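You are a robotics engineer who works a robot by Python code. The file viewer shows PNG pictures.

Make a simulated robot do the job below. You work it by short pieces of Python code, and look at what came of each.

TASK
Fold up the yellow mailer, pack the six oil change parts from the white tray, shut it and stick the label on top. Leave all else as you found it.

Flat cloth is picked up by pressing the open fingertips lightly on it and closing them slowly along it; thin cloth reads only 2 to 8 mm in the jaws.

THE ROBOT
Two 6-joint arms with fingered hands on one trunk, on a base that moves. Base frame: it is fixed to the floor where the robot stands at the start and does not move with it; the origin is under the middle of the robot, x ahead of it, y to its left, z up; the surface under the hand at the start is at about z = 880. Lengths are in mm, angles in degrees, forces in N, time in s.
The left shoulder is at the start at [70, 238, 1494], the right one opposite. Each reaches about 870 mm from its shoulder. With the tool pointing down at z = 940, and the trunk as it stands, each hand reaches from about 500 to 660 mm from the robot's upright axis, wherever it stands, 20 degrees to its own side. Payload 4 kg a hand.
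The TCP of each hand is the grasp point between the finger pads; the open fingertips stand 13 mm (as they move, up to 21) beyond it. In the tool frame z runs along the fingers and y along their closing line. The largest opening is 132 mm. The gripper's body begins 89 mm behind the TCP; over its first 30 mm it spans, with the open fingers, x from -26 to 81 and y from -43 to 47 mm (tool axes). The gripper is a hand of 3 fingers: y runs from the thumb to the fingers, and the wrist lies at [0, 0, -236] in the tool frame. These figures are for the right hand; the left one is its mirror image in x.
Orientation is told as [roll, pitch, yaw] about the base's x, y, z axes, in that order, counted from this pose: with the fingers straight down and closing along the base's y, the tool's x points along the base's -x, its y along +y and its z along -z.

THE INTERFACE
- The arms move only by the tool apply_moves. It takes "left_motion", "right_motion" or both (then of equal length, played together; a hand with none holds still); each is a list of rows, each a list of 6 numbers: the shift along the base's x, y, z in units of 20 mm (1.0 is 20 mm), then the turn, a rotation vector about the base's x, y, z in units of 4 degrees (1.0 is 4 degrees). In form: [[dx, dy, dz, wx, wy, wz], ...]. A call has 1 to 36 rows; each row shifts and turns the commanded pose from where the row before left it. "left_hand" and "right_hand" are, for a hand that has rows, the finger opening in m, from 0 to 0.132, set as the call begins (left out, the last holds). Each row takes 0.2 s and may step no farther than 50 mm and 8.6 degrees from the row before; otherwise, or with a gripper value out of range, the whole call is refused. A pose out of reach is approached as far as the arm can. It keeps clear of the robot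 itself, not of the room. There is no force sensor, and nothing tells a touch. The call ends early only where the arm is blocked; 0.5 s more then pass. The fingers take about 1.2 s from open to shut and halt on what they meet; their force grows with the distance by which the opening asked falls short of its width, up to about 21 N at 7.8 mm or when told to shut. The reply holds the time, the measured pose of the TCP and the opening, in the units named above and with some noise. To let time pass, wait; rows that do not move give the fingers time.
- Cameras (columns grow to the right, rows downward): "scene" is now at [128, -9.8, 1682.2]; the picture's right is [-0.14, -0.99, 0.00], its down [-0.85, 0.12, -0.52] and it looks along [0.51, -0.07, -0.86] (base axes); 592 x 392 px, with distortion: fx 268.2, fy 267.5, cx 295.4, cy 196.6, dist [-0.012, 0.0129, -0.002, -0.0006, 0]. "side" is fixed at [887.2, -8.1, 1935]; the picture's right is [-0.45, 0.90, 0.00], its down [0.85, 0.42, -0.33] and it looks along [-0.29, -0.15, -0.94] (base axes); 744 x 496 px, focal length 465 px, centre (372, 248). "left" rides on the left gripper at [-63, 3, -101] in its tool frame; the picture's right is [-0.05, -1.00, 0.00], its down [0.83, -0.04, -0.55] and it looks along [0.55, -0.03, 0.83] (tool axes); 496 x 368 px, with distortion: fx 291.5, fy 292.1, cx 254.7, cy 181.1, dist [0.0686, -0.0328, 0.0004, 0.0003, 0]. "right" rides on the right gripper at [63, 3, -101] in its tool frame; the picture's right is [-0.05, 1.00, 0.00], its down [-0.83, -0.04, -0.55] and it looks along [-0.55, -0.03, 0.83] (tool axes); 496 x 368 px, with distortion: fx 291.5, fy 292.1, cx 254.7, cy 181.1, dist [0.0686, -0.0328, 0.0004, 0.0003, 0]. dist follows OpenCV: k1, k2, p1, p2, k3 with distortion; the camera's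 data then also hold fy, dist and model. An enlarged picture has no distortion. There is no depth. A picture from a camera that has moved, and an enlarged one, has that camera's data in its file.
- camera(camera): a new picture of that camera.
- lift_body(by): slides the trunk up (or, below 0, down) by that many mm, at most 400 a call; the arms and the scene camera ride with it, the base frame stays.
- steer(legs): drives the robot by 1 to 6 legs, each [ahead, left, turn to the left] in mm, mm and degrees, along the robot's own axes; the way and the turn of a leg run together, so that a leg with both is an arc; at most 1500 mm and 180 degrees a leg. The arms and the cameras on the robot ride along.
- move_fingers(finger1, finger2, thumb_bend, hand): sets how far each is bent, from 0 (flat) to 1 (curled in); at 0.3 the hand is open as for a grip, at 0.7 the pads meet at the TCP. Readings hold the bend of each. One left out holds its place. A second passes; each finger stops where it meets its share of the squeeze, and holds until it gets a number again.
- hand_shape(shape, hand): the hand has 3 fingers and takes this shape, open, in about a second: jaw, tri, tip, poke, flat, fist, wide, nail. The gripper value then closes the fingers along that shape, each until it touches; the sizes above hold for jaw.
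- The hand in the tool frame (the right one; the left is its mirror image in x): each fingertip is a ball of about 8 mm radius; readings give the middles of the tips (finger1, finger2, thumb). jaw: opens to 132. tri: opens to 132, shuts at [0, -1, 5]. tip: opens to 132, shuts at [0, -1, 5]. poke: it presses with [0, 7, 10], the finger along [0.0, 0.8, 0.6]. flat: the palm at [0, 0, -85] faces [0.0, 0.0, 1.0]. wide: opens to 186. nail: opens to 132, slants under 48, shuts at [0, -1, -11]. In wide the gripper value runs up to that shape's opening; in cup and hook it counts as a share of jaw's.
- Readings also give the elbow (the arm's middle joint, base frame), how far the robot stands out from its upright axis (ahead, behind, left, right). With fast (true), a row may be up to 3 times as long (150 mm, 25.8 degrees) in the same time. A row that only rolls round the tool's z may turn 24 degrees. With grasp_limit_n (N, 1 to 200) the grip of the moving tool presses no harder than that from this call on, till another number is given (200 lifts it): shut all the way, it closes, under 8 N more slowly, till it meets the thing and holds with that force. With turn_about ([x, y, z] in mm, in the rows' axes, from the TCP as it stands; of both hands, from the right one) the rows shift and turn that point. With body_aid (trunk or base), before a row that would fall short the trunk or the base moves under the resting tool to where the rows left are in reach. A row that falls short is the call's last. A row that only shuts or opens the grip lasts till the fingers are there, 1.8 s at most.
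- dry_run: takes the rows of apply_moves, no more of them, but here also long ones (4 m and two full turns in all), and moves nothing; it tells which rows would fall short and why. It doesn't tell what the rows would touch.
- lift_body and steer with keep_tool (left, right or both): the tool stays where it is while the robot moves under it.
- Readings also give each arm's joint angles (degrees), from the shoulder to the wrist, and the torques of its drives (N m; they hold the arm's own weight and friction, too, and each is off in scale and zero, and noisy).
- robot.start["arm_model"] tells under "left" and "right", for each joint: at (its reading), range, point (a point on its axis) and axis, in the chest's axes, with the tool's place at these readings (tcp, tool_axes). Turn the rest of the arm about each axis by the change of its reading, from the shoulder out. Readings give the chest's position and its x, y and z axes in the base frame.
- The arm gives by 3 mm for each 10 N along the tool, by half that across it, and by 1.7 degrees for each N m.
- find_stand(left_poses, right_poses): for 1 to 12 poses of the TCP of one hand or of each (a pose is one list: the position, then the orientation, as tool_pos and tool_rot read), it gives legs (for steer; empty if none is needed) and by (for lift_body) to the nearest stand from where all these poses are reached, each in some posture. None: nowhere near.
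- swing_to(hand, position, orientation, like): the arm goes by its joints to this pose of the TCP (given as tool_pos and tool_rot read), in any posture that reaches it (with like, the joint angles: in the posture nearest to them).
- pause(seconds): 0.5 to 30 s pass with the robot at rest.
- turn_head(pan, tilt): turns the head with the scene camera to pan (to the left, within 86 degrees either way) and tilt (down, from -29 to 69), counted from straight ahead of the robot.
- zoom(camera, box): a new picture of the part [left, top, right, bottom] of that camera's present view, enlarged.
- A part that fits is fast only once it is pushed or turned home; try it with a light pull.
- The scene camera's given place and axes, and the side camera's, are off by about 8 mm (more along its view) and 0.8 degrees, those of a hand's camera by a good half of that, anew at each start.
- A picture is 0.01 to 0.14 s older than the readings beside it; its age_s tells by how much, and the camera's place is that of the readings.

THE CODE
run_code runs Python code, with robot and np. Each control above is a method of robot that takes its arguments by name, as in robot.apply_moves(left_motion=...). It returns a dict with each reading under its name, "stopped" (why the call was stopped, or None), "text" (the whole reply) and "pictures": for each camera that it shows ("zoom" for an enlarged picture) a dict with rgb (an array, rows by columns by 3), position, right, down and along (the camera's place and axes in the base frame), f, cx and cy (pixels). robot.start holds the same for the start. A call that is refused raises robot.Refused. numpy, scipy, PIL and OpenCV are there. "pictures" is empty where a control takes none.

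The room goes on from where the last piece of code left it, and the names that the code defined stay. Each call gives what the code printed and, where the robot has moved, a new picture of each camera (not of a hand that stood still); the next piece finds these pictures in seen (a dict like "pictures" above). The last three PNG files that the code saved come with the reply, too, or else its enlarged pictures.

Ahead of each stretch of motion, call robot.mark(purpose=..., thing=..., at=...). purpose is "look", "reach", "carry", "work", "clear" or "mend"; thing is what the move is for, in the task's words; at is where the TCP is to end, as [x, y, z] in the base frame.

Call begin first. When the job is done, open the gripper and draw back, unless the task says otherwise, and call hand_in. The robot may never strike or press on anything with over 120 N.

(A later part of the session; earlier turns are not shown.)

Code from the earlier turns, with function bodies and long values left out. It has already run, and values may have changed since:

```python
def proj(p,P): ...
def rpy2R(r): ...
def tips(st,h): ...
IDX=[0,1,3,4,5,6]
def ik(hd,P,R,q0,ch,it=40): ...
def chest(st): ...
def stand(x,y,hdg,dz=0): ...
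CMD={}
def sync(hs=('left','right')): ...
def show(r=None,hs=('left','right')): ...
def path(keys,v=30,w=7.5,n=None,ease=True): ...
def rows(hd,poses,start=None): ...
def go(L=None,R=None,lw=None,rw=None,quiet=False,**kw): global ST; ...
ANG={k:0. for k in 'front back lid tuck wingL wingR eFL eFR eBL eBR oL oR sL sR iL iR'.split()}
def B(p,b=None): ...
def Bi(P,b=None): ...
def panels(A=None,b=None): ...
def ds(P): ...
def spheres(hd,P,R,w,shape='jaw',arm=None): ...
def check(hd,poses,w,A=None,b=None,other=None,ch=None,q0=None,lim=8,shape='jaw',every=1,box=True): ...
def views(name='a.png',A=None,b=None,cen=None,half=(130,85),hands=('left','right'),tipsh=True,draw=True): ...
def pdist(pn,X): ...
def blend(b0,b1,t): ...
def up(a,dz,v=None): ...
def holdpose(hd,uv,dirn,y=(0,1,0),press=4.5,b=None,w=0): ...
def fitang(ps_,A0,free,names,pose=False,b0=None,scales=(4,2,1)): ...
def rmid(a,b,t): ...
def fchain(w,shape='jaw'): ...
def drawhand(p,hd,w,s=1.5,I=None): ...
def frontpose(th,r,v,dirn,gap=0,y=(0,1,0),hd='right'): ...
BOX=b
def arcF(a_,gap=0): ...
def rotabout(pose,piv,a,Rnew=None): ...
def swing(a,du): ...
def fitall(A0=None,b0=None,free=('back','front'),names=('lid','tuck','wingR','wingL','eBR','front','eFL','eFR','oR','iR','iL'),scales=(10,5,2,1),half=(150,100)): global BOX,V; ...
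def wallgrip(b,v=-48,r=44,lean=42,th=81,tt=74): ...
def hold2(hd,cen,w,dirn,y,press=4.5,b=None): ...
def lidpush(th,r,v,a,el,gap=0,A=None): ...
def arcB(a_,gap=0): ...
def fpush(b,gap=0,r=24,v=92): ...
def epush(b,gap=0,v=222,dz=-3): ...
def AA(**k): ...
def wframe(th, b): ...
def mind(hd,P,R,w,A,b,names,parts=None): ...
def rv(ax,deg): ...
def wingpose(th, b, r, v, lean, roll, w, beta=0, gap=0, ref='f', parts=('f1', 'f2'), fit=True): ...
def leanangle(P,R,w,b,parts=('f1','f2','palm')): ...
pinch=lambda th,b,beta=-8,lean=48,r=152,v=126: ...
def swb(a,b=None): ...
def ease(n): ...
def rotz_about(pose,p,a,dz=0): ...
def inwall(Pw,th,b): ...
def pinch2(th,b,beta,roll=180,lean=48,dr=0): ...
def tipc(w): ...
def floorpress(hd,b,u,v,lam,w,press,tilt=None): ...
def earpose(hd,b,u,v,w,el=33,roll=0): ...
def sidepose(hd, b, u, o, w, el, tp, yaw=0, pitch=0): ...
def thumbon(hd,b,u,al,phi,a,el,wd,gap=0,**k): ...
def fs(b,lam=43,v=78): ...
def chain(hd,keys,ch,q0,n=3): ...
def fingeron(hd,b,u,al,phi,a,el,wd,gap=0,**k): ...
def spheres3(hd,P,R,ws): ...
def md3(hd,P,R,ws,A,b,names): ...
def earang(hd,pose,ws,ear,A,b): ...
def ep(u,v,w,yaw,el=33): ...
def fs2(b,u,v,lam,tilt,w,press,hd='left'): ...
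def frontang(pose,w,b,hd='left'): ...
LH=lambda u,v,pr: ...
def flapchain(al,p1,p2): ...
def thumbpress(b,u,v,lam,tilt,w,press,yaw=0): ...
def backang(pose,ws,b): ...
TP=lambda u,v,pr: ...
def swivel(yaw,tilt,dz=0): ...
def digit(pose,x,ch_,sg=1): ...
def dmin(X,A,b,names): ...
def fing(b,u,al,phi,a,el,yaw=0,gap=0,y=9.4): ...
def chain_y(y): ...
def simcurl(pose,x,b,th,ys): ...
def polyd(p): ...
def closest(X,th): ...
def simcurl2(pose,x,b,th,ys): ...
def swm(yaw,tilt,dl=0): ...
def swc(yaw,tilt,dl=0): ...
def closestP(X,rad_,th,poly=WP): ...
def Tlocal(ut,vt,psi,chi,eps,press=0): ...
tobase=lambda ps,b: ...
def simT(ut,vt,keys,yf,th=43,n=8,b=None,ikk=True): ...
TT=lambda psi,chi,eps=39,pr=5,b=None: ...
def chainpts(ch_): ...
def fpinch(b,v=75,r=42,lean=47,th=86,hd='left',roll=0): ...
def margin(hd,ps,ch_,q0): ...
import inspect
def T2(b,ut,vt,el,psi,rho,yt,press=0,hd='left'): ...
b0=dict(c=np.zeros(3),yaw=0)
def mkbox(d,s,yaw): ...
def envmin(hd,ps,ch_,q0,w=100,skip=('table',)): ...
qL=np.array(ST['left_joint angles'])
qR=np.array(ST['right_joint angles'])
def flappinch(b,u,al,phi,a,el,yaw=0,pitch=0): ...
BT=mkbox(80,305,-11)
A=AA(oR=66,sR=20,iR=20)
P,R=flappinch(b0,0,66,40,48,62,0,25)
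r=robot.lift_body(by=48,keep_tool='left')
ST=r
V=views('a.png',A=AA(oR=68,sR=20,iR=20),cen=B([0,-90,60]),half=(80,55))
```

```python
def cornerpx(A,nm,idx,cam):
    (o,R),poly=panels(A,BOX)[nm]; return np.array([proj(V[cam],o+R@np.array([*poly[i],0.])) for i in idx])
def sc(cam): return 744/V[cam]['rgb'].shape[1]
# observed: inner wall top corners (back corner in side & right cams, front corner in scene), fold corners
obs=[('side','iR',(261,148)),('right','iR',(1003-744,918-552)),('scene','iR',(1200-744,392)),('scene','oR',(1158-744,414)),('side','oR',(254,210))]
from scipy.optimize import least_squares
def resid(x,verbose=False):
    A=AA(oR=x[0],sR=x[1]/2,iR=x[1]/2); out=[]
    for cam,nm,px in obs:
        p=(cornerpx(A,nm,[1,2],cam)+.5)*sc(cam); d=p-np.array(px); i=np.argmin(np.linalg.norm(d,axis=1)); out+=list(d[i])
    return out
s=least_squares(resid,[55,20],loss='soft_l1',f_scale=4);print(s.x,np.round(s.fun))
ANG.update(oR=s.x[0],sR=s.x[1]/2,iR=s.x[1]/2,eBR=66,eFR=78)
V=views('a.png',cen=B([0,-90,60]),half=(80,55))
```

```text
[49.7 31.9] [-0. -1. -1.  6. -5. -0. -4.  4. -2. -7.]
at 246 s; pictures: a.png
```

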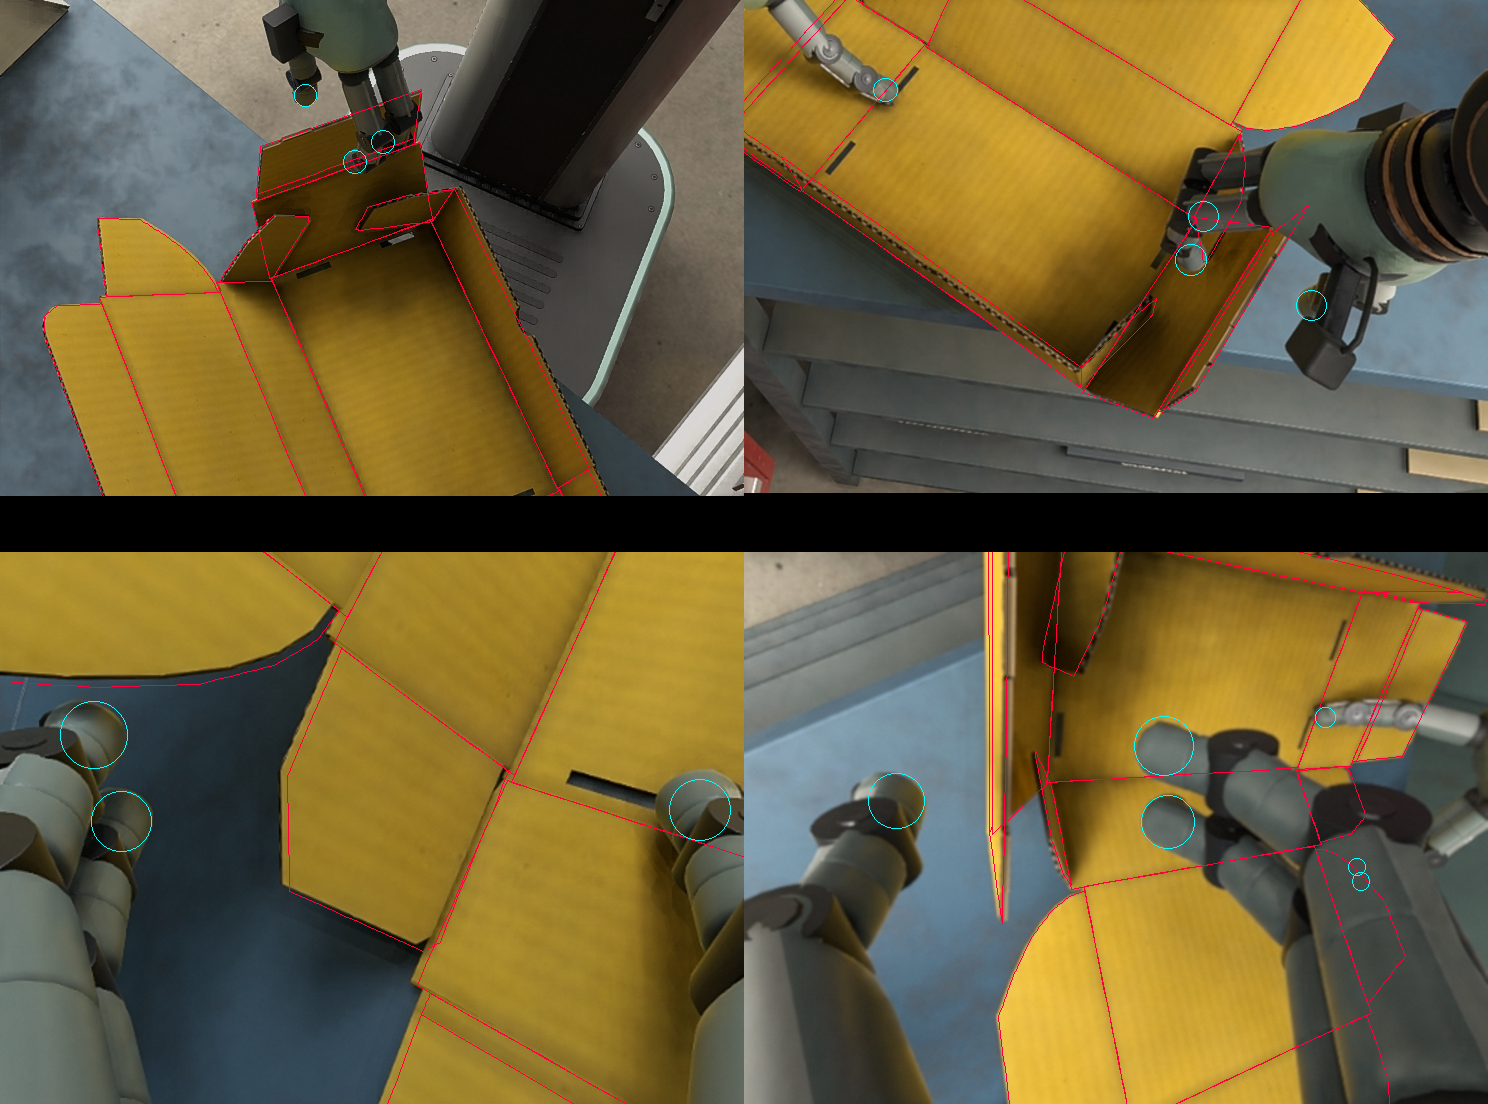

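```python
ch_=chest(ST);qL=np.array(ST['left_joint angles']);qR=np.array(ST['right_joint angles'])
BT=mkbox(80,305,-11)
for el,pitch in((65,5),(70,5),(70,12),(75,12)):
    print(el,pitch,envmin('right',flappinch(BOX,10,50,32,43,el,0,pitch),ch_,qR)[:3],envmin('right',flappinch(BT,10,50,32,43,el,0,pitch),ch_,qR)[:3])
fp=lambda b:flappinch(b,10,50,32,43,70,0,8)
P1,R1=fp(BOX)
r1=path([CMD['right'],(P1-22*R1[:,2],R1),(P1,R1)],v=22,w=6)
check('right',r1,62)
# T2 candidates at the target
for el,psi,rho in((20,0,20),(20,-5,20),(20,-10,20),(24,0,20),(24,-5,20)):
    print(el,psi,envmin('left',T2(BT,35,108,el,psi,rho,33),ch_,qL), envmin('left',T2(BT,35,230,el,psi,rho,33,press=-25),ch_,qL)[:3])
```

```text
65 5 (7, 191, 'sign') (25, 32, 'sign')
70 5 (7, 199, 'sign') (18, 51, 'sign')
70 12 (11, 174, 'sign') (10, 44, 'sign')
75 12 (6, 182, 'sign') (4, 63, 'sign')
0 [ 476  -69 1033] [ -25    0  142   23 -103  -49]  iR:thtip:6
1 [ 469  -84 1025] [ -26    7  141   27 -101  -40]  
2 [ 466  -90 1013] [ -25    8  140   27 -102  -35]  
3 [467 -88 998] [ -25    5  137   25 -101  -36]  
4 [469 -83 987] [ -25    3  135   22 -100  -38]  
20 0 (4, 45, 'chest', 'fore', array([ 32.9,  -3.9,   0. ,  24.4,  65.6, -85. , -52.8])) (-3, 54, 'chest')
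20 -5 (6, 29, 'chest', 'fore', array([ 24.9,  -3.5,   0. ,  38. ,  67.2, -83.7, -46.4])) (15, 35, 'chest')
20 -10 (7, 16, 'chest', 'fore', array([ 19.2,  -3.3,   0. ,  46.8,  68.7, -81. , -42.1])) (19, 21, 'chest')
24 0 (5, 51, 'chest', 'fore', array([ 28. ,  -4.7,   0. ,  36.1,  60.8, -85.6, -46.2])) (14, 58, 'chest')
24 -5 (6, 39, 'chest', 'fore', array([ 22.2,  -4.4,   0. ,  45.3,  62.3, -83.6, -41.5])) (18, 44, 'chest')
at 246 s; pictures: none, as the robot has not moved
```

```python
robot.mark(purpose='mend',thing='yellow mailer (pinch right side flap to set the box straight)',at=P1.round().tolist())
r1=path([CMD['right'],(P1-22*R1[:,2]+[0,0,0],R1),(P1,R1)],v=22,w=6)
go(R=r1,rw=96,quiet=True)
go(R=[(P1,R1)],rw=0,grasp_limit_n=9)
print(Bi(tips(ST,'right')))
V=views('a.png',cen=B([0,-90,60]),half=(80,55))
```

```text
t 252.7 stopped None base [170.4, 75.6, 0.1] chest z 1430.9
right [468.6 -83.2 989.8] err [-0.1 -0.   2.3] [ 0.1 -0.1  0.4] w 1.6 q [-26.1   3.5 135.9  23.1 -99.7 -38. ] 
    tq [1.16, 0.13, 7.12, 0.38, 0.16, 0.04] tips [[12.6, 6.2, 4.7], [-11.7, 6.8, 4.4], [0.0, -9.5, 3.4]]
[[  -2.4 -161.2  106.5]
 [  21.7 -160.5  103.6]
 [   9.6 -176.3  100.6]]
at 253 s; pictures: scene, right, side, a.png
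```

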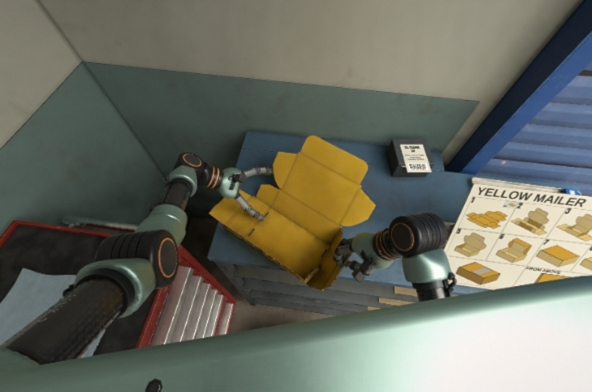

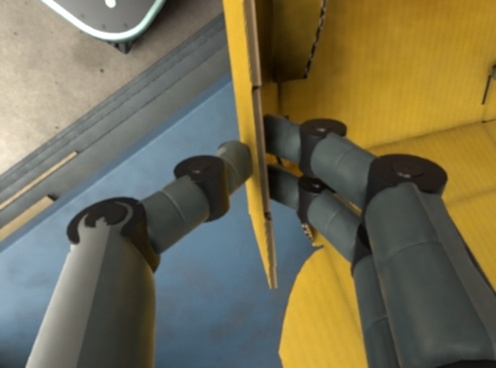

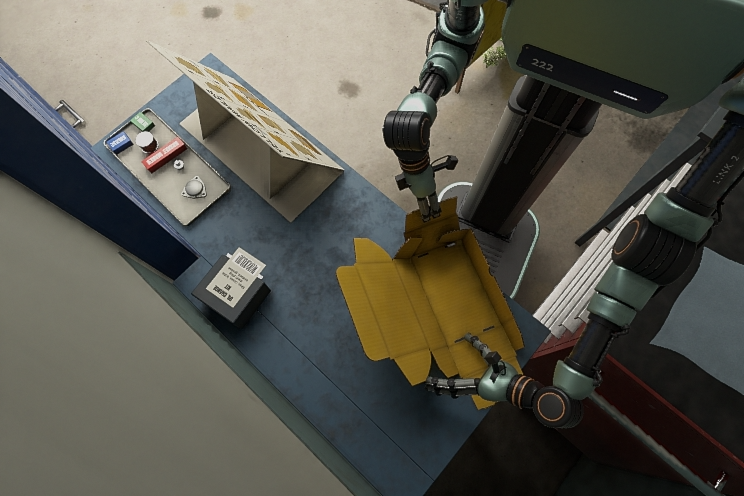

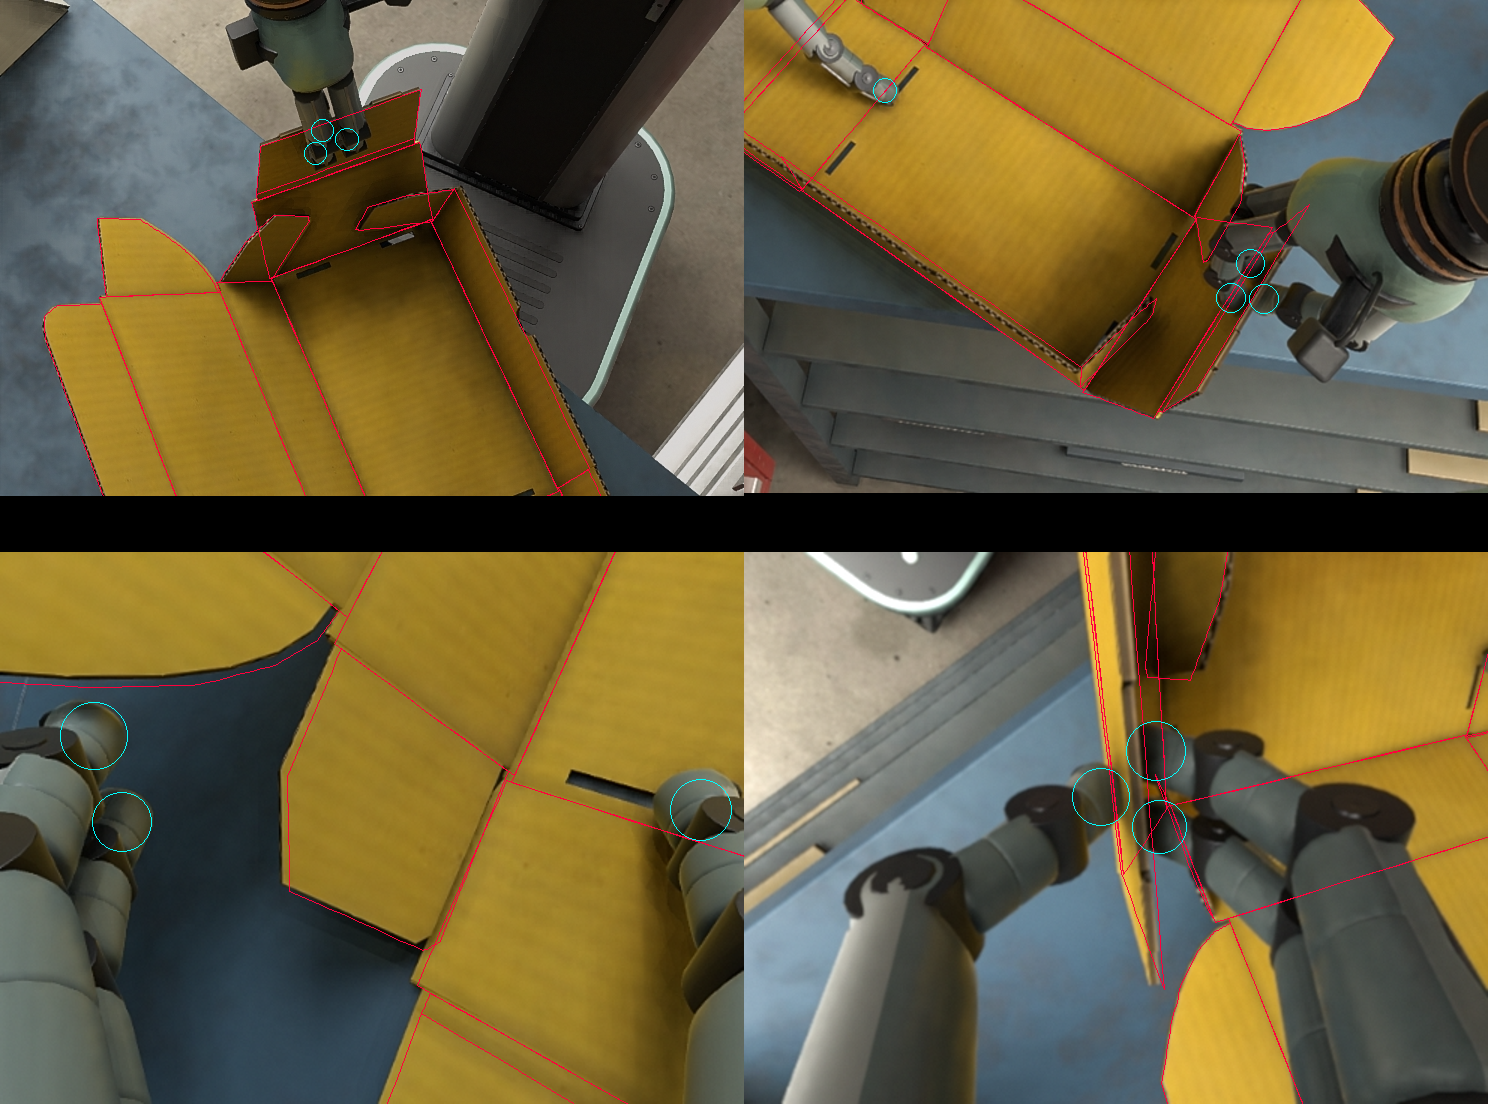

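```python
LN=['back','lid','wingL','eBL']
def t2eval(ut,vt,el,psi,rho,w,th0=46):
    yt=w/2+8.5; ps=T2(b0,ut,vt,el,psi,rho,yt)
    A0=AA(back=th0,eBL=3)
    c0=md3('left',*ps,(w,w,w),A0,b0,LN)
    # entry along -z+up
    ce=min(md3('left',ps[0]-ps[1][:,2]*t*np.array([1,1,0])+[0,0,4+t*0.1],ps[1],(w,w,w),A0,b0,LN+['eFL','front'])[:3] for t in(10,25,45,65,85))
    A1=AA(back=89,eBL=3)
    nm,X,rr=spheres3('left',*ps,(w,w,w)); pn=panels(A1,b0)
    non=[i for i,n in enumerate(nm) if not n.startswith('f')]
    cn=min((round(float((pdist(pn[k],X[non])-rr[non]).min()),1),k,nm[non[int(np.argmin(pdist(pn[k],X[non])-rr[non]))]]) for k in LN)
    flo=min((round(X[i,2]-rr[i],1),nm[i]) for i in range(len(nm)) if nm[i]!='thtip' and not (nm[i]=='th' and np.linalg.norm(X[i]-X[nm.index('thtip')])<14))
    out=[]
    for k,x in(('f1',-12),('f2',12)):
        for wf in np.arange(w,-12,-1.):
            y,zz=tipc(wf); T=ps[0]+ps[1]@[x,y,zz]
            if T[0]<=77: break
        out.append((wf,T.round()))
    return c0[:3],ce,cn,flo,out
for ut,vt,el,psi,rho,w in[(35,108,24,-5,20,80),(35,108,24,-5,10,80),(35,108,24,0,10,80),(40,108,24,0,10,80),(40,112,24,0,10,80),(45,112,24,0,10,70),(45,112,24,0,15,76),(45,112,22,0,15,80),(45,112,24,-5,15,84),(50,112,24,-5,15,80),(50,115,24,-3,20,80),(50,108,24,-3,20,80)]:
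    print((ut,vt,el,psi,rho,w),*t2eval(ut,vt,el,psi,rho,w))
```

```text
(35, 108, 24, -5, 20, 80) (-10.1, 'wingL', 'f1') (-8.9, 'wingL', 'f1') (-1.7, 'wingL', 'cam') (np.float64(6.1), 'th') [(np.float64(-11.0), array([ 80., 101.,  36.])), (np.float64(-11.0), array([ 87., 111.,  16.]))]
(35, 108, 24, -5, 10, 80) (0.6, 'wingL', 'f1') (-0.2, 'wingL', 'f1') (-3.5, 'wingL', 'cam') (np.float64(6.1), 'f2tip') [(np.float64(-11.0), array([ 84., 105.,  29.])), (np.float64(-11.0), array([ 87., 115.,   7.]))]
(35, 108, 24, 0, 10, 80) (-3.0, 'wingL', 'f1') (-2.7, 'wingL', 'f1') (-5.7, 'wingL', 'cam') (np.float64(6.1), 'f2tip') [(np.float64(-11.0), array([ 84., 101.,  29.])), (np.float64(-11.0), array([ 88., 110.,   7.]))]
(40, 108, 24, 0, 10, 80) (-0.2, 'wingL', 'f1') (-1.1, 'wingL', 'f1') (-3.5, 'wingL', 'cam') (np.float64(6.1), 'f2tip') [(np.float64(-11.0), array([ 89., 101.,  29.])), (np.float64(-11.0), array([ 93., 110.,   7.]))]
(40, 112, 24, 0, 10, 80) (0.8, 'wingL', 'f1') (0.9, 'wingL', 'f1') (-0.2, 'wingL', 'cam') (np.float64(6.1), 'f2tip') [(np.float64(-11.0), array([ 89., 105.,  29.])), (np.float64(-11.0), array([ 93., 114.,   7.]))]
(45, 112, 24, 0, 10, 70) (1.3, 'wingL', 'f1') (1.2, 'wingL', 'f1') (0.3, 'wingL', 'cam') (np.float64(4.5), 'f2tip') [(np.float64(-11.0), array([ 89., 105.,  28.])), (np.float64(-11.0), array([ 93., 115.,   7.]))]
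(45, 112, 24, 0, 15, 76) (-5.5, 'wingL', 'f1') (-6.4, 'wingL', 'f1') (-3.1, 'wingL', 'cam') (np.float64(6.3), 'th') [(np.float64(-11.0), array([ 90., 103.,  32.])), (np.float64(-11.0), array([ 96., 113.,  11.]))]
(45, 112, 22, 0, 15, 80) (-3.5, 'wingL', 'f1') (-4.6, 'wingL', 'f1') (1.4, 'wingL', 'cam') (np.float64(5.8), 'th') [(np.float64(-11.0), array([ 92., 104.,  33.])), (np.float64(-11.0), array([ 98., 112.,  12.]))]
(45, 112, 24, -5, 15, 84) (-3.7, 'wingL', 'f1') (-3.2, 'wingL', 'f1') (-1.6, 'wingL', 'cam') (np.float64(6.6), 'th') [(np.float64(-11.0), array([ 94., 107.,  33.])), (np.float64(-11.0), array([100., 117.,  12.]))]
(50, 112, 24, -5, 15, 80) (-2.1, 'wingL', 'f1') (-1.9, 'wingL', 'f1') (-0.7, 'wingL', 'cam') (np.float64(6.4), 'th') [(np.float64(-11.0), array([ 97., 107.,  33.])), (np.float64(-11.0), array([103., 117.,  12.]))]
(50, 115, 24, -3, 20, 80) (-9.7, 'wingL', 'f1') (-10.2, 'wingL', 'f1') (-1.3, 'wingL', 'cam') (np.float64(6.1), 'th') [(np.float64(-11.0), array([ 95., 107.,  36.])), (np.float64(-11.0), array([103., 116.,  16.]))]
(50, 108, 24, -3, 20, 80) (-9.7, 'wingL', 'f1') (-10.4, 'wingL', 'f1') (-8.2, 'wingL', 'cam') (np.float64(6.1), 'th') [(np.float64(-11.0), array([ 95., 100.,  36.])), (np.float64(-11.0), array([103., 109.,  16.]))]
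at 253 s; pictures: none, as the robot has not moved
```

```python
def T3(b,ut,vt,el,psi,rho,w,rho0=6,press=0):
    return T2(b,ut-8*np.radians(rho-rho0),vt,el,psi,rho,w/2+8.5,press)
def t3sim(ut,vt,el,psi,w,rho0=6,th0=46,verbose=False,rmax=80):
    A0=AA(back=th0,eBL=3); ps=T3(b0,ut,vt,el,psi,rho0,w,rho0)
    c0=md3('left',*ps,(w,w,w),A0,b0,LN)[:3]
    ce=min(md3('left',ps[0]-ps[1][:,2]*t*np.array([1,1,0])+[0,0,4+t*0.1],ps[1],(w,w,w),A0,b0,LN+['eFL','front'])[:3] for t in(10,25,45,65,85))
    th=th0;worst=(99,);log=[];fl=(99,)
    for rho in np.arange(rho0,rmax,2.):
        ps=T3(b0,ut,vt,el,psi,rho,w,rho0); nm,X,rr=spheres('left',*ps,w)
        fi=np.array([n.startswith('f') for n in nm]); con=None
        while th<100:
            pn=panels(AA(back=th,eBL=3),b0); D=np.array([pdist(pn[k],X)-rr for k in LN]); Df=D[:,fi]
            if Df.min()>=-0.2: break
            k,i=np.unravel_index(Df.argmin(),Df.shape); con=(LN[k],np.array(nm)[fi][i],X[fi][i].round()); th+=0.5
        Dn=D[:,~fi]; k,i=np.unravel_index(Dn.argmin(),Dn.shape); worst=min(worst,(round(Dn.min(),1),LN[k],str(np.array(nm)[~fi][i]),rho))
        T=X[nm.index('thtip')]; fl=min([fl]+[(round(X[i,2]-rr[i]+(3 if X[i,0]>77 else 0),1),nm[i],rho) for i in range(len(nm)) if np.linalg.norm(X[i]-T)>14])
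        log.append((rho,th,con))
        if th>=89: break
    if verbose:
        for l in log[::2]+[log[-1]]: print('   ',l)
    return c0,ce,worst,fl,log[-1]
for p in[(40,112,24,-5,80),(45,112,24,-5,80),(45,112,24,-5,70),(40,112,24,-5,90),(45,118,24,-5,80),(45,112,20,-5,80),(48,112,22,-3,76),(45,122,22,-5,80)]:
    print(p,*t3sim(*p))
t3sim(45,114,24,-5,80,verbose=True)
```

```text
(40, 112, 24, -5, 80) (10.9, 'wingL', 'f1') (10.0, 'wingL', 'f1') (np.float64(15.3), 'wingL', 'palm', np.float64(48.0)) (np.float64(2.8), 'f2tip', np.float64(6.0)) (np.float64(48.0), 89.0, ('wingL', np.str_('f1'), array([ 78., 162., 108.])))
(45, 112, 24, -5, 80) (12.3, 'wingL', 'f1') (11.9, 'wingL', 'f1') (np.float64(13.1), 'wingL', 'palm', np.float64(52.0)) (np.float64(2.8), 'f2tip', np.float64(6.0)) (np.float64(52.0), 90.5, ('wingL', np.str_('f1'), array([ 77., 160., 111.])))
(45, 112, 24, -5, 70) (10.8, 'wingL', 'f1') (9.6, 'wingL', 'f1') (np.float64(14.9), 'back', 'thtip', np.float64(6.0)) (np.float64(1.9), 'f2tip', np.float64(6.0)) (np.float64(50.0), 89.0, ('wingL', np.str_('f1'), array([ 81., 152., 105.])))
(40, 112, 24, -5, 90) (12.2, 'wingL', 'f1') (12.3, 'wingL', 'f1') (np.float64(11.6), 'wingL', 'palm', np.float64(50.0)) (np.float64(3.8), 'f2tip', np.float64(6.0)) (np.float64(50.0), 90.0, ('wingL', np.str_('f1'), array([ 78., 160., 113.])))
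(45, 118, 24, -5, 80) (15.1, 'wingL', 'f1') (14.2, 'wingL', 'f1') (np.float64(15.5), 'eBL', 'thtip', np.float64(6.0)) (np.float64(2.8), 'f2tip', np.float64(6.0)) (np.float64(54.0), 90.0, ('wingL', np.str_('f1'), array([ 79., 154., 112.])))
(45, 112, 20, -5, 80) (14.9, 'back', 'thtip') (13.8, 'wingL', 'f1') (np.float64(14.9), 'back', 'thtip', np.float64(6.0)) (np.float64(2.6), 'th', np.float64(54.0)) (np.float64(54.0), 90.5, ('wingL', np.str_('f1'), array([ 78., 155., 110.])))
(48, 112, 22, -3, 76) (12.2, 'back', 'thtip') (12.6, 'wingL', 'f1') (np.float64(12.1), 'eBL', 'th', np.float64(54.0)) (np.float64(2.4), 'f2tip', np.float64(6.0)) (np.float64(54.0), 89.0, ('wingL', np.str_('f1'), array([ 78., 162., 109.])))
(45, 122, 22, -5, 80) (15.3, 'eBL', 'thtip') (16.4, 'wingL', 'f1') (np.float64(15.3), 'eBL', 'thtip', np.float64(6.0)) (np.float64(2.8), 'f2tip', np.float64(6.0)) (np.float64(54.0), 89.0, ('wingL', np.str_('f1'), array([ 79., 162., 111.])))
    (np.float64(6.0), 46, None)
    (np.float64(10.0), 46, None)
    (np.float64(14.0), 47.0, ('wingL', np.str_('f1'), array([138., 154.,  64.])))
    (np.float64(18.0), 52.5, ('wingL', np.str_('f1'), array([135., 151.,  70.])))
    (np.float64(22.0), 57.0, ('wingL', np.str_('f1'), array([131., 148.,  76.])))
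    (np.float64(26.0), 62.5, ('wingL', np.str_('f1'), array([121., 155.,  83.])))
    (np.float64(30.0), 67.5, ('wingL', np.str_('f1'), array([117., 153.,  88.])))
    (np.float64(34.0), 71.0, ('wingL', np.str_('f1'), array([112., 150.,  93.])))
    (np.float64(38.0), 76.0, ('wingL', np.str_('f1'), array([101., 158.,  98.])))
    (np.float64(42.0), 80.5, ('wingL', np.str_('f1'), array([ 96., 156., 102.])))
    (np.float64(46.0), 84.0, ('wingL', np.str_('f1'), array([ 91., 154., 106.])))
    (np.float64(50.0), 87.5, ('wingL', np.str_('f1'), array([ 80., 163., 109.])))
    (np.float64(52.0), 89.5, ('wingL', np.str_('f1'), array([ 77., 162., 111.])))
at 253 s; pictures: none, as the robot has not moved
```

```python
TP=dict(ut=42,vt=106,el=24,psi=-5,w=86,rho0=9)
print(t3sim(**TP))
def T3p(b,rho,press=0,back=0):
    P,R=T3(b,TP['ut'],TP['vt'],TP['el'],TP['psi'],rho,TP['w'],TP['rho0'],press)
    return P-R[:,2]*back*np.array([1,1,0])+[0,0,0.25*back],R
Psb,Rsb=T3p(BT,9,0,125)
P0,R0=CMD['left']
Bs=dict(BOX)
Pm=P0-45*R0[:,2]+[0,0,12]
l=path([CMD['left'],(Pm,rmid(R0,Rsb,0.1) if True else R0),(Psb,Rsb)],v=20,w=6.5)
BT2=dict(c=BT['c'],yaw=BT['yaw']+3)
n=len(l)+1
tt=[0,0,0]+list(ease(n-3))
bs=[blend(Bs,BT,t) for t in tt]
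rr_=[fp(blend(Bs,BT2,t)) for t in tt]
print(len(l),n,np.round(tt,2))
check('left',l+[l[-1]],132,b=bs,lim=20)
check('right',rr_,0,b=bs,box=False)
```

```text
((4.0, 'wingL', 'f1'), (4.2, 'wingL', 'f1'), (np.float64(8.4), 'wingL', 'palm', np.float64(49.0)), (np.float64(4.8), 'th', np.float64(49.0)), (np.float64(49.0), 89.5, ('wingL', np.str_('f1'), array([ 76., 166., 111.]))))
8 9 [0.  0.  0.  0.1 0.3 0.5 0.7 0.9 1. ]
0 [733 101 925] [ 36  -3  35  53 -80 -40]  table:thtip:10 base:thtip:6 wingL:f1tip:4 oL:thtip:6
1 [734 113 942] [ 34  -1  42  54 -84 -37]  wingL:f1tip:14
2 [734 125 952] [ 34   0  44  55 -86 -35]  
3 [733 136 954] [ 35   1  42  57 -87 -35]  
4 [725 146 953] [ 35   3  40  61 -88 -34]  
5 [711 156 949] [ 33   4  40  64 -90 -33]  
6 [693 165 940] [ 31   6  39  68 -91 -33]  
7 [683 170 933] [ 30   6  38  70 -91 -33]  
8 [683 170 933] [ 30   6  38  70 -91 -33]  
0 [469 -83 987] [ -26    3  135   22 -100  -38]  
1 [469 -83 987] [ -26    3  135   22 -100  -38]  
2 [469 -83 987] [ -26    3  135   22 -100  -38]  
3 [ 476 -100  987] [-23  11 133  30 -99 -37]  
4 [ 488 -124  987] [-20  21 129  40 -97 -38]  
5 [ 504 -151  987] [-15  28 124  48 -97 -43]  
6 [ 521 -175  987] [-11  32 118  53 -98 -51]  
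7 [ 536 -193  987] [  -6   33  113   55 -101  -59]  
8 [ 546 -203  987] [  -3   32  110   55 -103  -65]
at 253 s; pictures: none, as the robot has not moved
```

```python
robot.mark(purpose='mend',thing='yellow mailer (slide it straight in front of both hands)',at=rr_[-1][0].round().tolist())
go(L=l+[l[-1]],R=rr_)
fitall(AA(),BT,free=('back',),names=('lid','tuck','wingR','wingL','iL','oL'),scales=(20,10,5,2,1))
print(BOX,ANG['back'],ds(BOX['c']))
V=views('a.png',half=(150,100))
```

```text
t 255.4 stopped None base [170.4, 75.6, 0.1] chest z 1431.3
left [683.7 170.9 930.8] err [ 1.   1.  -1.9] [-55.4 -75.1 -83.9] w 131.5 q [ 28.9   6.5  40.4  69.5 -91.9 -32.8] 
    tq [12.47, 1.26, 5.3, 0.7, -0.24, 0.05] tips [[-12.4, 73.8, 5.4], [11.4, 74.0, 4.9], [0.0, -75.5, 4.1]]
right [ 544.2 -205.3  988.4] err [-1.5 -1.8  0.9] [ -52.4   -5.7 -113.1] w 0.9 q [  -4.8   34.4  111.    57.4 -101.5  -64.1] 
    tq [7.65, 6.88, 5.61, 0.36, -0.01, 0.0] tips [[12.6, 6.2, 4.7], [-11.9, 4.3, 4.6], [0.3, -10.5, 3.9]]
{'back': 46.3} [575.8 -35.3 -13.6] inliers 0.73
tips L [[14.0, 227.0, 110.0], [28.0, 208.0, 115.0], [85.0, 230.0, -22.0]] R [[19.0, -167.0, 95.0], [9.0, -186.0, 109.0], [-1.0, -172.0, 101.0]]
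{'c': array([575.8, -35.3, 882.8]), 'yaw': np.float64(-13.631438864315708)} 46.25402354281097 [ 96.5 300.3 882.8]
at 255 s; pictures: scene, right, left, side, a.png
```

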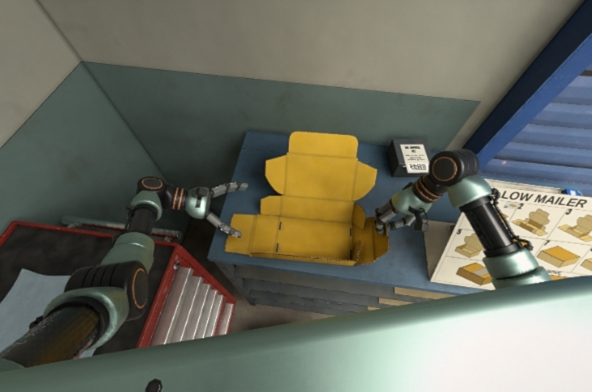

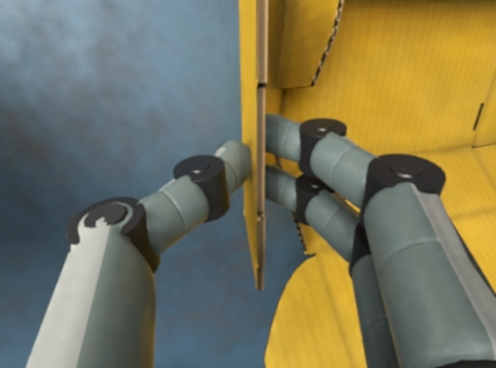

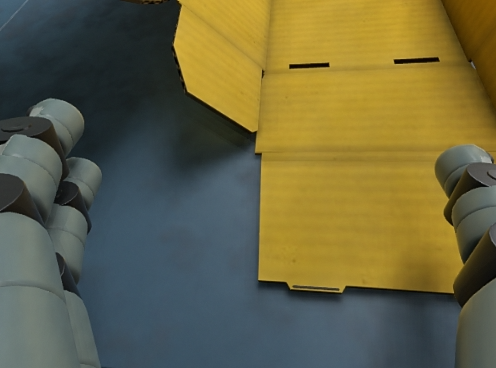

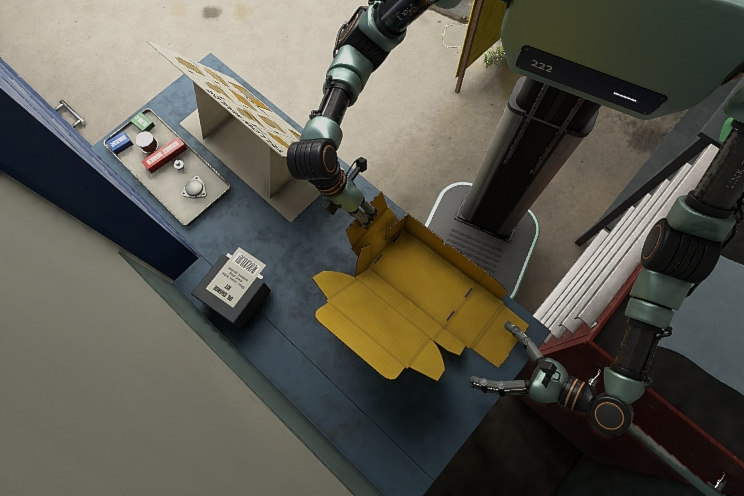

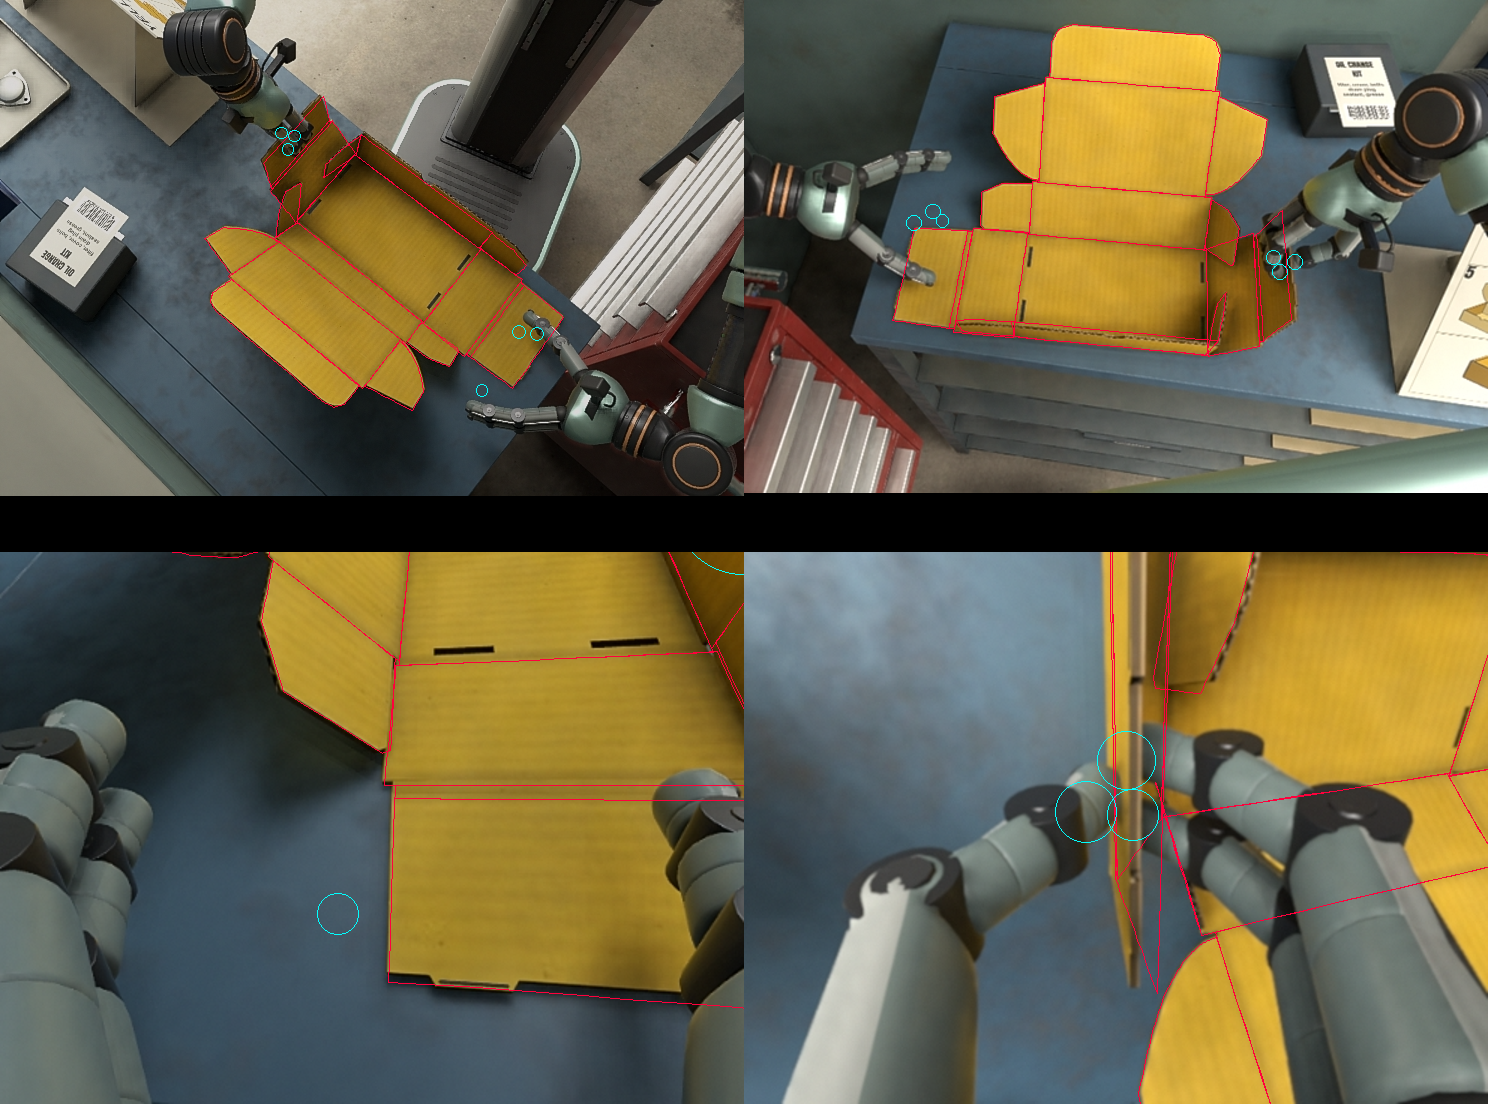

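```python
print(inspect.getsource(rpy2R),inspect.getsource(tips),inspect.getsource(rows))
R0=np.diag([-1.,1,-1])
show()
import types
used=set()
for k,f in list(globals().items()):
    if isinstance(f,types.FunctionType):
        def walk(c):
            for nme in c.co_names:
                if nme in globals() and not callable(globals()[nme]) and not isinstance(globals()[nme],types.ModuleType): used.add(nme)
            for cc in c.co_consts:
                if isinstance(cc,types.CodeType): walk(cc)
        walk(f.__code__)
print(sorted(used))
print(Bi(tips(ST,'left')),Bi(tips(ST,'right')))
```

```text
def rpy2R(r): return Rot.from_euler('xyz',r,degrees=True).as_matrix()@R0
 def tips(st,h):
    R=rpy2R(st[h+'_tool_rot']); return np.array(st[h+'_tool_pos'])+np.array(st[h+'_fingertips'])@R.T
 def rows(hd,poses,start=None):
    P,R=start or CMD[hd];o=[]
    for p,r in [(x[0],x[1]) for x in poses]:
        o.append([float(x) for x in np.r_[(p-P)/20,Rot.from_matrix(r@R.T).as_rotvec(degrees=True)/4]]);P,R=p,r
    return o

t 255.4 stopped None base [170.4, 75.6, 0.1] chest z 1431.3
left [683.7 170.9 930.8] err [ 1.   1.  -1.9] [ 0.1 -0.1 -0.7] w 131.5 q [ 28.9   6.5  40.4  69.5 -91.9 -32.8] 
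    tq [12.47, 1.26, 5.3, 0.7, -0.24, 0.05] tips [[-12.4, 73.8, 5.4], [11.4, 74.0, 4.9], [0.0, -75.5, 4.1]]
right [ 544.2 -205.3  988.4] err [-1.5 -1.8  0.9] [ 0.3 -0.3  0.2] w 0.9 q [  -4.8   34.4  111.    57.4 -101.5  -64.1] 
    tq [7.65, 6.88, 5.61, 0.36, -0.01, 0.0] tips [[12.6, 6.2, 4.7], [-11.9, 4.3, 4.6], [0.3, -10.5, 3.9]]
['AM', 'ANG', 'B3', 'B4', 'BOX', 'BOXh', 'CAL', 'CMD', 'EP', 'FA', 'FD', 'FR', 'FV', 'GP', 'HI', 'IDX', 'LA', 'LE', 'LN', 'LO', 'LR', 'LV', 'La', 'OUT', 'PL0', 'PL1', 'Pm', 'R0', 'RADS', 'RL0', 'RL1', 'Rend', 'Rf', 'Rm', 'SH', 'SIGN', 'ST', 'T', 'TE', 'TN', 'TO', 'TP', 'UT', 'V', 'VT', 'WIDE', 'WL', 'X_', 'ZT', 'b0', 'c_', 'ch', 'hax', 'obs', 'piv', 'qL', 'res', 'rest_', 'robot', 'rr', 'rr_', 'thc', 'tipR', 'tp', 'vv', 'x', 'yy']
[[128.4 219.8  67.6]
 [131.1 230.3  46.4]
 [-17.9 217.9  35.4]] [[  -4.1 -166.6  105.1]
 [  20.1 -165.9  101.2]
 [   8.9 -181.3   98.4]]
at 255 s; pictures: none, as the robot has not moved
```

```python
ch_=chest(ST);qL=np.array(ST['left_joint angles']);qR=np.array(ST['right_joint angles'])
TP=dict(ut=42,vt=108,el=24,psi=-6,w=86,rho0=9)
print(t3sim(**TP))
ent=path([CMD['left'],T3p(BOX,9,-4,60),T3p(BOX,9,-5,8)+(14,),T3p(BOX,9,5,0)+(6,)],v=22)
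check('left',ent,86,lim=12)
rol=[T3p(BOX,r_,5) for r_ in np.linspace(9,50,8)[1:]]
check('left',rol,86,box=False)
for p in [fing(BOX,10,50,32,50,62),fing(BOX,10,69,43,45,60),fing(BOX,10,90,60,45,65),fing(BOX,10,90,130,45,78)]: print(envmin('right',p,ch_,qR))
```

```text
((5.3, 'wingL', 'f1'), (5.6, 'wingL', 'f1'), (np.float64(10.4), 'wingL', 'palm', np.float64(49.0)), (np.float64(4.8), 'th', np.float64(49.0)), (np.float64(49.0), 89.5, ('wingL', np.str_('f1'), array([ 80., 158., 111.]))))
0 [687 158 931] [ 31   5  36  69 -90 -34]  
1 [695 136 926] [ 36   3  28  67 -88 -37]  
2 [699 117 922] [ 42   1  15  66 -84 -43]  
3 [700 100 919] [ 44   0  11  66 -82 -44] IK!35 wingL:f1tip:11
4 [698  84 916] [ 42  -2  14  65 -81 -42] IK!31 wingL:f1:7
5 [695  71 913] [ 41  -3  16  64 -80 -41] IK!21 wingL:f1:4 oL:thtip:12
6 [694  62 909] [ 39  -4  19  64 -80 -39] IK!7 table:thtip:12 base:thtip:9 wingL:f1:4 oL:thtip:8
7 [693  57 904] [ 39  -4  19  64 -80 -40] IK!10 table:thtip:7 base:thtip:4 wingL:f1:5 oL:thtip:4
8 [693  54 899] [ 38  -4  19  63 -79 -40] IK!13 table:thtip:2 base:thtip:-1 wingL:f1:8 oL:thtip:0
9 [693  54 896] [ 38  -4  19  63 -79 -40] IK!14 table:thtip:-1 base:thtip:-4 wingL:f1:10 oL:thtip:-2
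0 [690  52 901] [ 43  -5   9  65 -77 -50] IK!13 table:thtip:-1
1 [688  51 906] [ 39  -5  17  64 -79 -52] IK!17 table:thtip:-1
2 [685  49 910] [ 41  -5  15  64 -78 -59]  table:thtip:-1
3 [681  48 914] [ 35  -5  26  63 -81 -60]  table:thtip:-1
4 [677  47 918] [ 32  -6  32  62 -82 -63]  table:thtip:-1
5 [673  46 922] [ 30  -6  37  61 -83 -67]  table:thtip:-1
6 [668  45 925] [ 27  -6  41  61 -84 -71]  table:thtip:-1
(30, 21, 'sign', 'wrist', array([-17.7,  50.7,   0. , 113.7,  72. , -73.8, -62. ]))
(28, 48, 'sign', 'wrist', array([-12.9,  39.6,   0. , 116.2,  64.6, -82.2, -59.7]))
(17, 107, 'sign', 'wrist', array([ -6.7,  17.8,   0. , 117.2,  42. , -98.5, -62. ]))
(11, 155, 'sign', 'wrist', array([  -5. ,    0.9,    0. ,  110.7,   12.8, -102.5,  -72.9]))
at 255 s; pictures: none, as the robot has not moved
```

```python
for el,psi,w_,vt in[(24,-10,86,108),(26,-10,86,110),(27,-8,86,112),(24,-12,90,110),(26,-12,90,112)]:
    TP=dict(ut=42,vt=vt,el=el,psi=psi,w=w_,rho0=9)
    o=t3sim(**TP)
    print(TP,o[0],o[1],o[2][:3],o[3][:2],o[4])
    print('    ',[ (lambda e:(e[0],e[1],round(e[4][3])))(envmin('left',p,ch_,qL)) for p in (T3p(BOX,9,-4,60),T3p(BOX,9,5),T3p(BOX,50,5))])
TP=dict(ut=42,vt=110,el=26,psi=-10,w=88,rho0=10)
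t3sim(**TP,verbose=True)
```

```text
{'ut': 42, 'vt': 108, 'el': 24, 'psi': -10, 'w': 86, 'rho0': 9} (8.1, 'wingL', 'f1') (7.3, 'wingL', 'f1') (np.float64(12.1), 'wingL', 'palm') (np.float64(4.8), 'th') (np.float64(49.0), 90.5, ('wingL', np.str_('f1'), array([ 76., 161., 111.])))
     [(11, 60, 33), (-24, 84, 13), (4, 62, 48)]
{'ut': 42, 'vt': 110, 'el': 26, 'psi': -10, 'w': 86, 'rho0': 9} (7.7, 'wingL', 'f1') (7.3, 'wingL', 'f1') (np.float64(11.1), 'wingL', 'palm') (np.float64(5.5), 'th') (np.float64(47.0), 89.0, ('wingL', np.str_('f1'), array([ 80., 160., 111.])))
     [(10, 63, 37), (-1, 69, 19), (4, 67, 50)]
{'ut': 42, 'vt': 112, 'el': 27, 'psi': -8, 'w': 86, 'rho0': 9} (6.4, 'wingL', 'f1') (6.4, 'wingL', 'f1') (np.float64(8.4), 'wingL', 'palm') (np.float64(5.8), 'th') (np.float64(49.0), 90.0, ('wingL', np.str_('f1'), array([ 79., 158., 113.])))
     [(10, 73, 33), (-16, 79, 5), (4, 73, 48)]
{'ut': 42, 'vt': 110, 'el': 24, 'psi': -12, 'w': 90, 'rho0': 9} (10.7, 'wingL', 'f1') (10.0, 'wingL', 'f1') (np.float64(13.8), 'wingL', 'palm') (np.float64(5.3), 'th') (np.float64(49.0), 90.0, ('wingL', np.str_('f1'), array([ 76., 164., 112.])))
     [(11, 53, 37), (-3, 61, 17), (4, 59, 50)]
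{'ut': 42, 'vt': 112, 'el': 26, 'psi': -12, 'w': 90, 'rho0': 9} (10.5, 'wingL', 'f1') (10.1, 'wingL', 'f1') (np.float64(11.4), 'wingL', 'palm') (np.float64(5.9), 'th') (np.float64(49.0), 90.5, ('wingL', np.str_('f1'), array([ 77., 162., 113.])))
     [(11, 57, 41), (6, 61, 26), (4, 64, 53)]
    (np.float64(10.0), 46, None)
    (np.float64(14.0), 47.5, ('wingL', np.str_('f1'), array([138., 149.,  62.])))
    (np.float64(18.0), 53.5, ('wingL', np.str_('f1'), array([134., 153.,  72.])))
    (np.float64(22.0), 58.0, ('wingL', np.str_('f1'), array([130., 149.,  78.])))
    (np.float64(26.0), 64.5, ('wingL', np.str_('f1'), array([119., 155.,  86.])))
    (np.float64(30.0), 69.0, ('wingL', np.str_('f1'), array([115., 152.,  91.])))
    (np.float64(34.0), 75.0, ('wingL', np.str_('f1'), array([103., 159.,  98.])))
    (np.float64(38.0), 79.0, ('wingL', np.str_('f1'), array([ 99., 156., 102.])))
    (np.float64(42.0), 83.5, ('wingL', np.str_('f1'), array([ 87., 163., 107.])))
    (np.float64(46.0), 88.0, ('wingL', np.str_('f1'), array([ 82., 161., 110.])))
    (np.float64(48.0), 89.5, ('wingL', np.str_('f1'), array([ 79., 159., 112.])))
at 255 s; pictures: none, as the robot has not moved
```

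```python
TP=dict(ut=42,vt=110,el=26,psi=-14,w=90,rho0=10)
print(t3sim(**TP))
ent=path([CMD['left'],T3p(BOX,10,-3,55),T3p(BOX,10,-5,8)+(16,),T3p(BOX,10,5,0)+(7,)],v=24)
q=check('left',ent,90,lim=12)
assert all(ik('left',*p[:2],q,ch_)[1]<1 for p in ent)
robot.mark(purpose='reach',thing='yellow mailer (thumb on the floor, fingers behind the back wall)',at=ent[-1][0].round().tolist())
go(L=ent,lw=90)
print(Bi(tips(ST,'left')))
V=views('a.png',cen=B([70,110,40]),half=(80,55))
```

```text
((8.8, 'wingL', 'f1'), (8.4, 'wingL', 'f1'), (np.float64(11.3), 'wingL', 'palm', np.float64(48.0)), (np.float64(5.9), 'th', np.float64(48.0)), (np.float64(48.0), 90.5, ('wingL', np.str_('f1'), array([ 76., 162., 113.]))))
0 [686 158 930] [ 29   5  40  69 -90 -32]  
1 [691 136 925] [ 28   3  42  68 -86 -30]  
2 [695 117 921] [ 26   1  44  66 -83 -28]  
3 [695  99 917] [ 26  -1  44  65 -81 -28]  
4 [695  83 914] [ 27  -2  42  64 -79 -28]  wingL:f1:9
5 [695  71 911] [ 27  -3  41  63 -78 -29]  base:thtip:10 wingL:f1:6 oL:thtip:9
6 [695  66 906] [ 28  -4  38  63 -77 -30]  table:thtip:8 base:thtip:5 wingL:f1:8 oL:thtip:5
7 [695  63 901] [ 29  -4  35  64 -76 -32]  table:thtip:3 base:thtip:-1 wingL:f1:11 oL:thtip:-0
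8 [695  62 898] [ 30  -4  33  64 -75 -33]  table:thtip:-1 base:thtip:-4 oL:thtip:-3
t 257.5 stopped None base [170.4, 75.6, 0.1] chest z 1431.4
left [693.5  60.6 899.6] err [-1.7 -1.4  2. ] [ 0.2  0.8 -0.9] w 87.6 q [ 29.6  -4.4  34.6  63.1 -76.4 -31.5] 
    tq [8.63, -0.43, 3.37, -1.2, 0.89, -0.5] tips [[-12.1, 52.8, 5.1], [12.0, 53.2, 5.6], [0.6, -54.9, 3.6]]
[[143.7 118.8  32.8]
 [145.6 129.5  11.3]
 [ 38.8 109.8   6.9]]
at 257 s; pictures: scene, left, side, a.png
```

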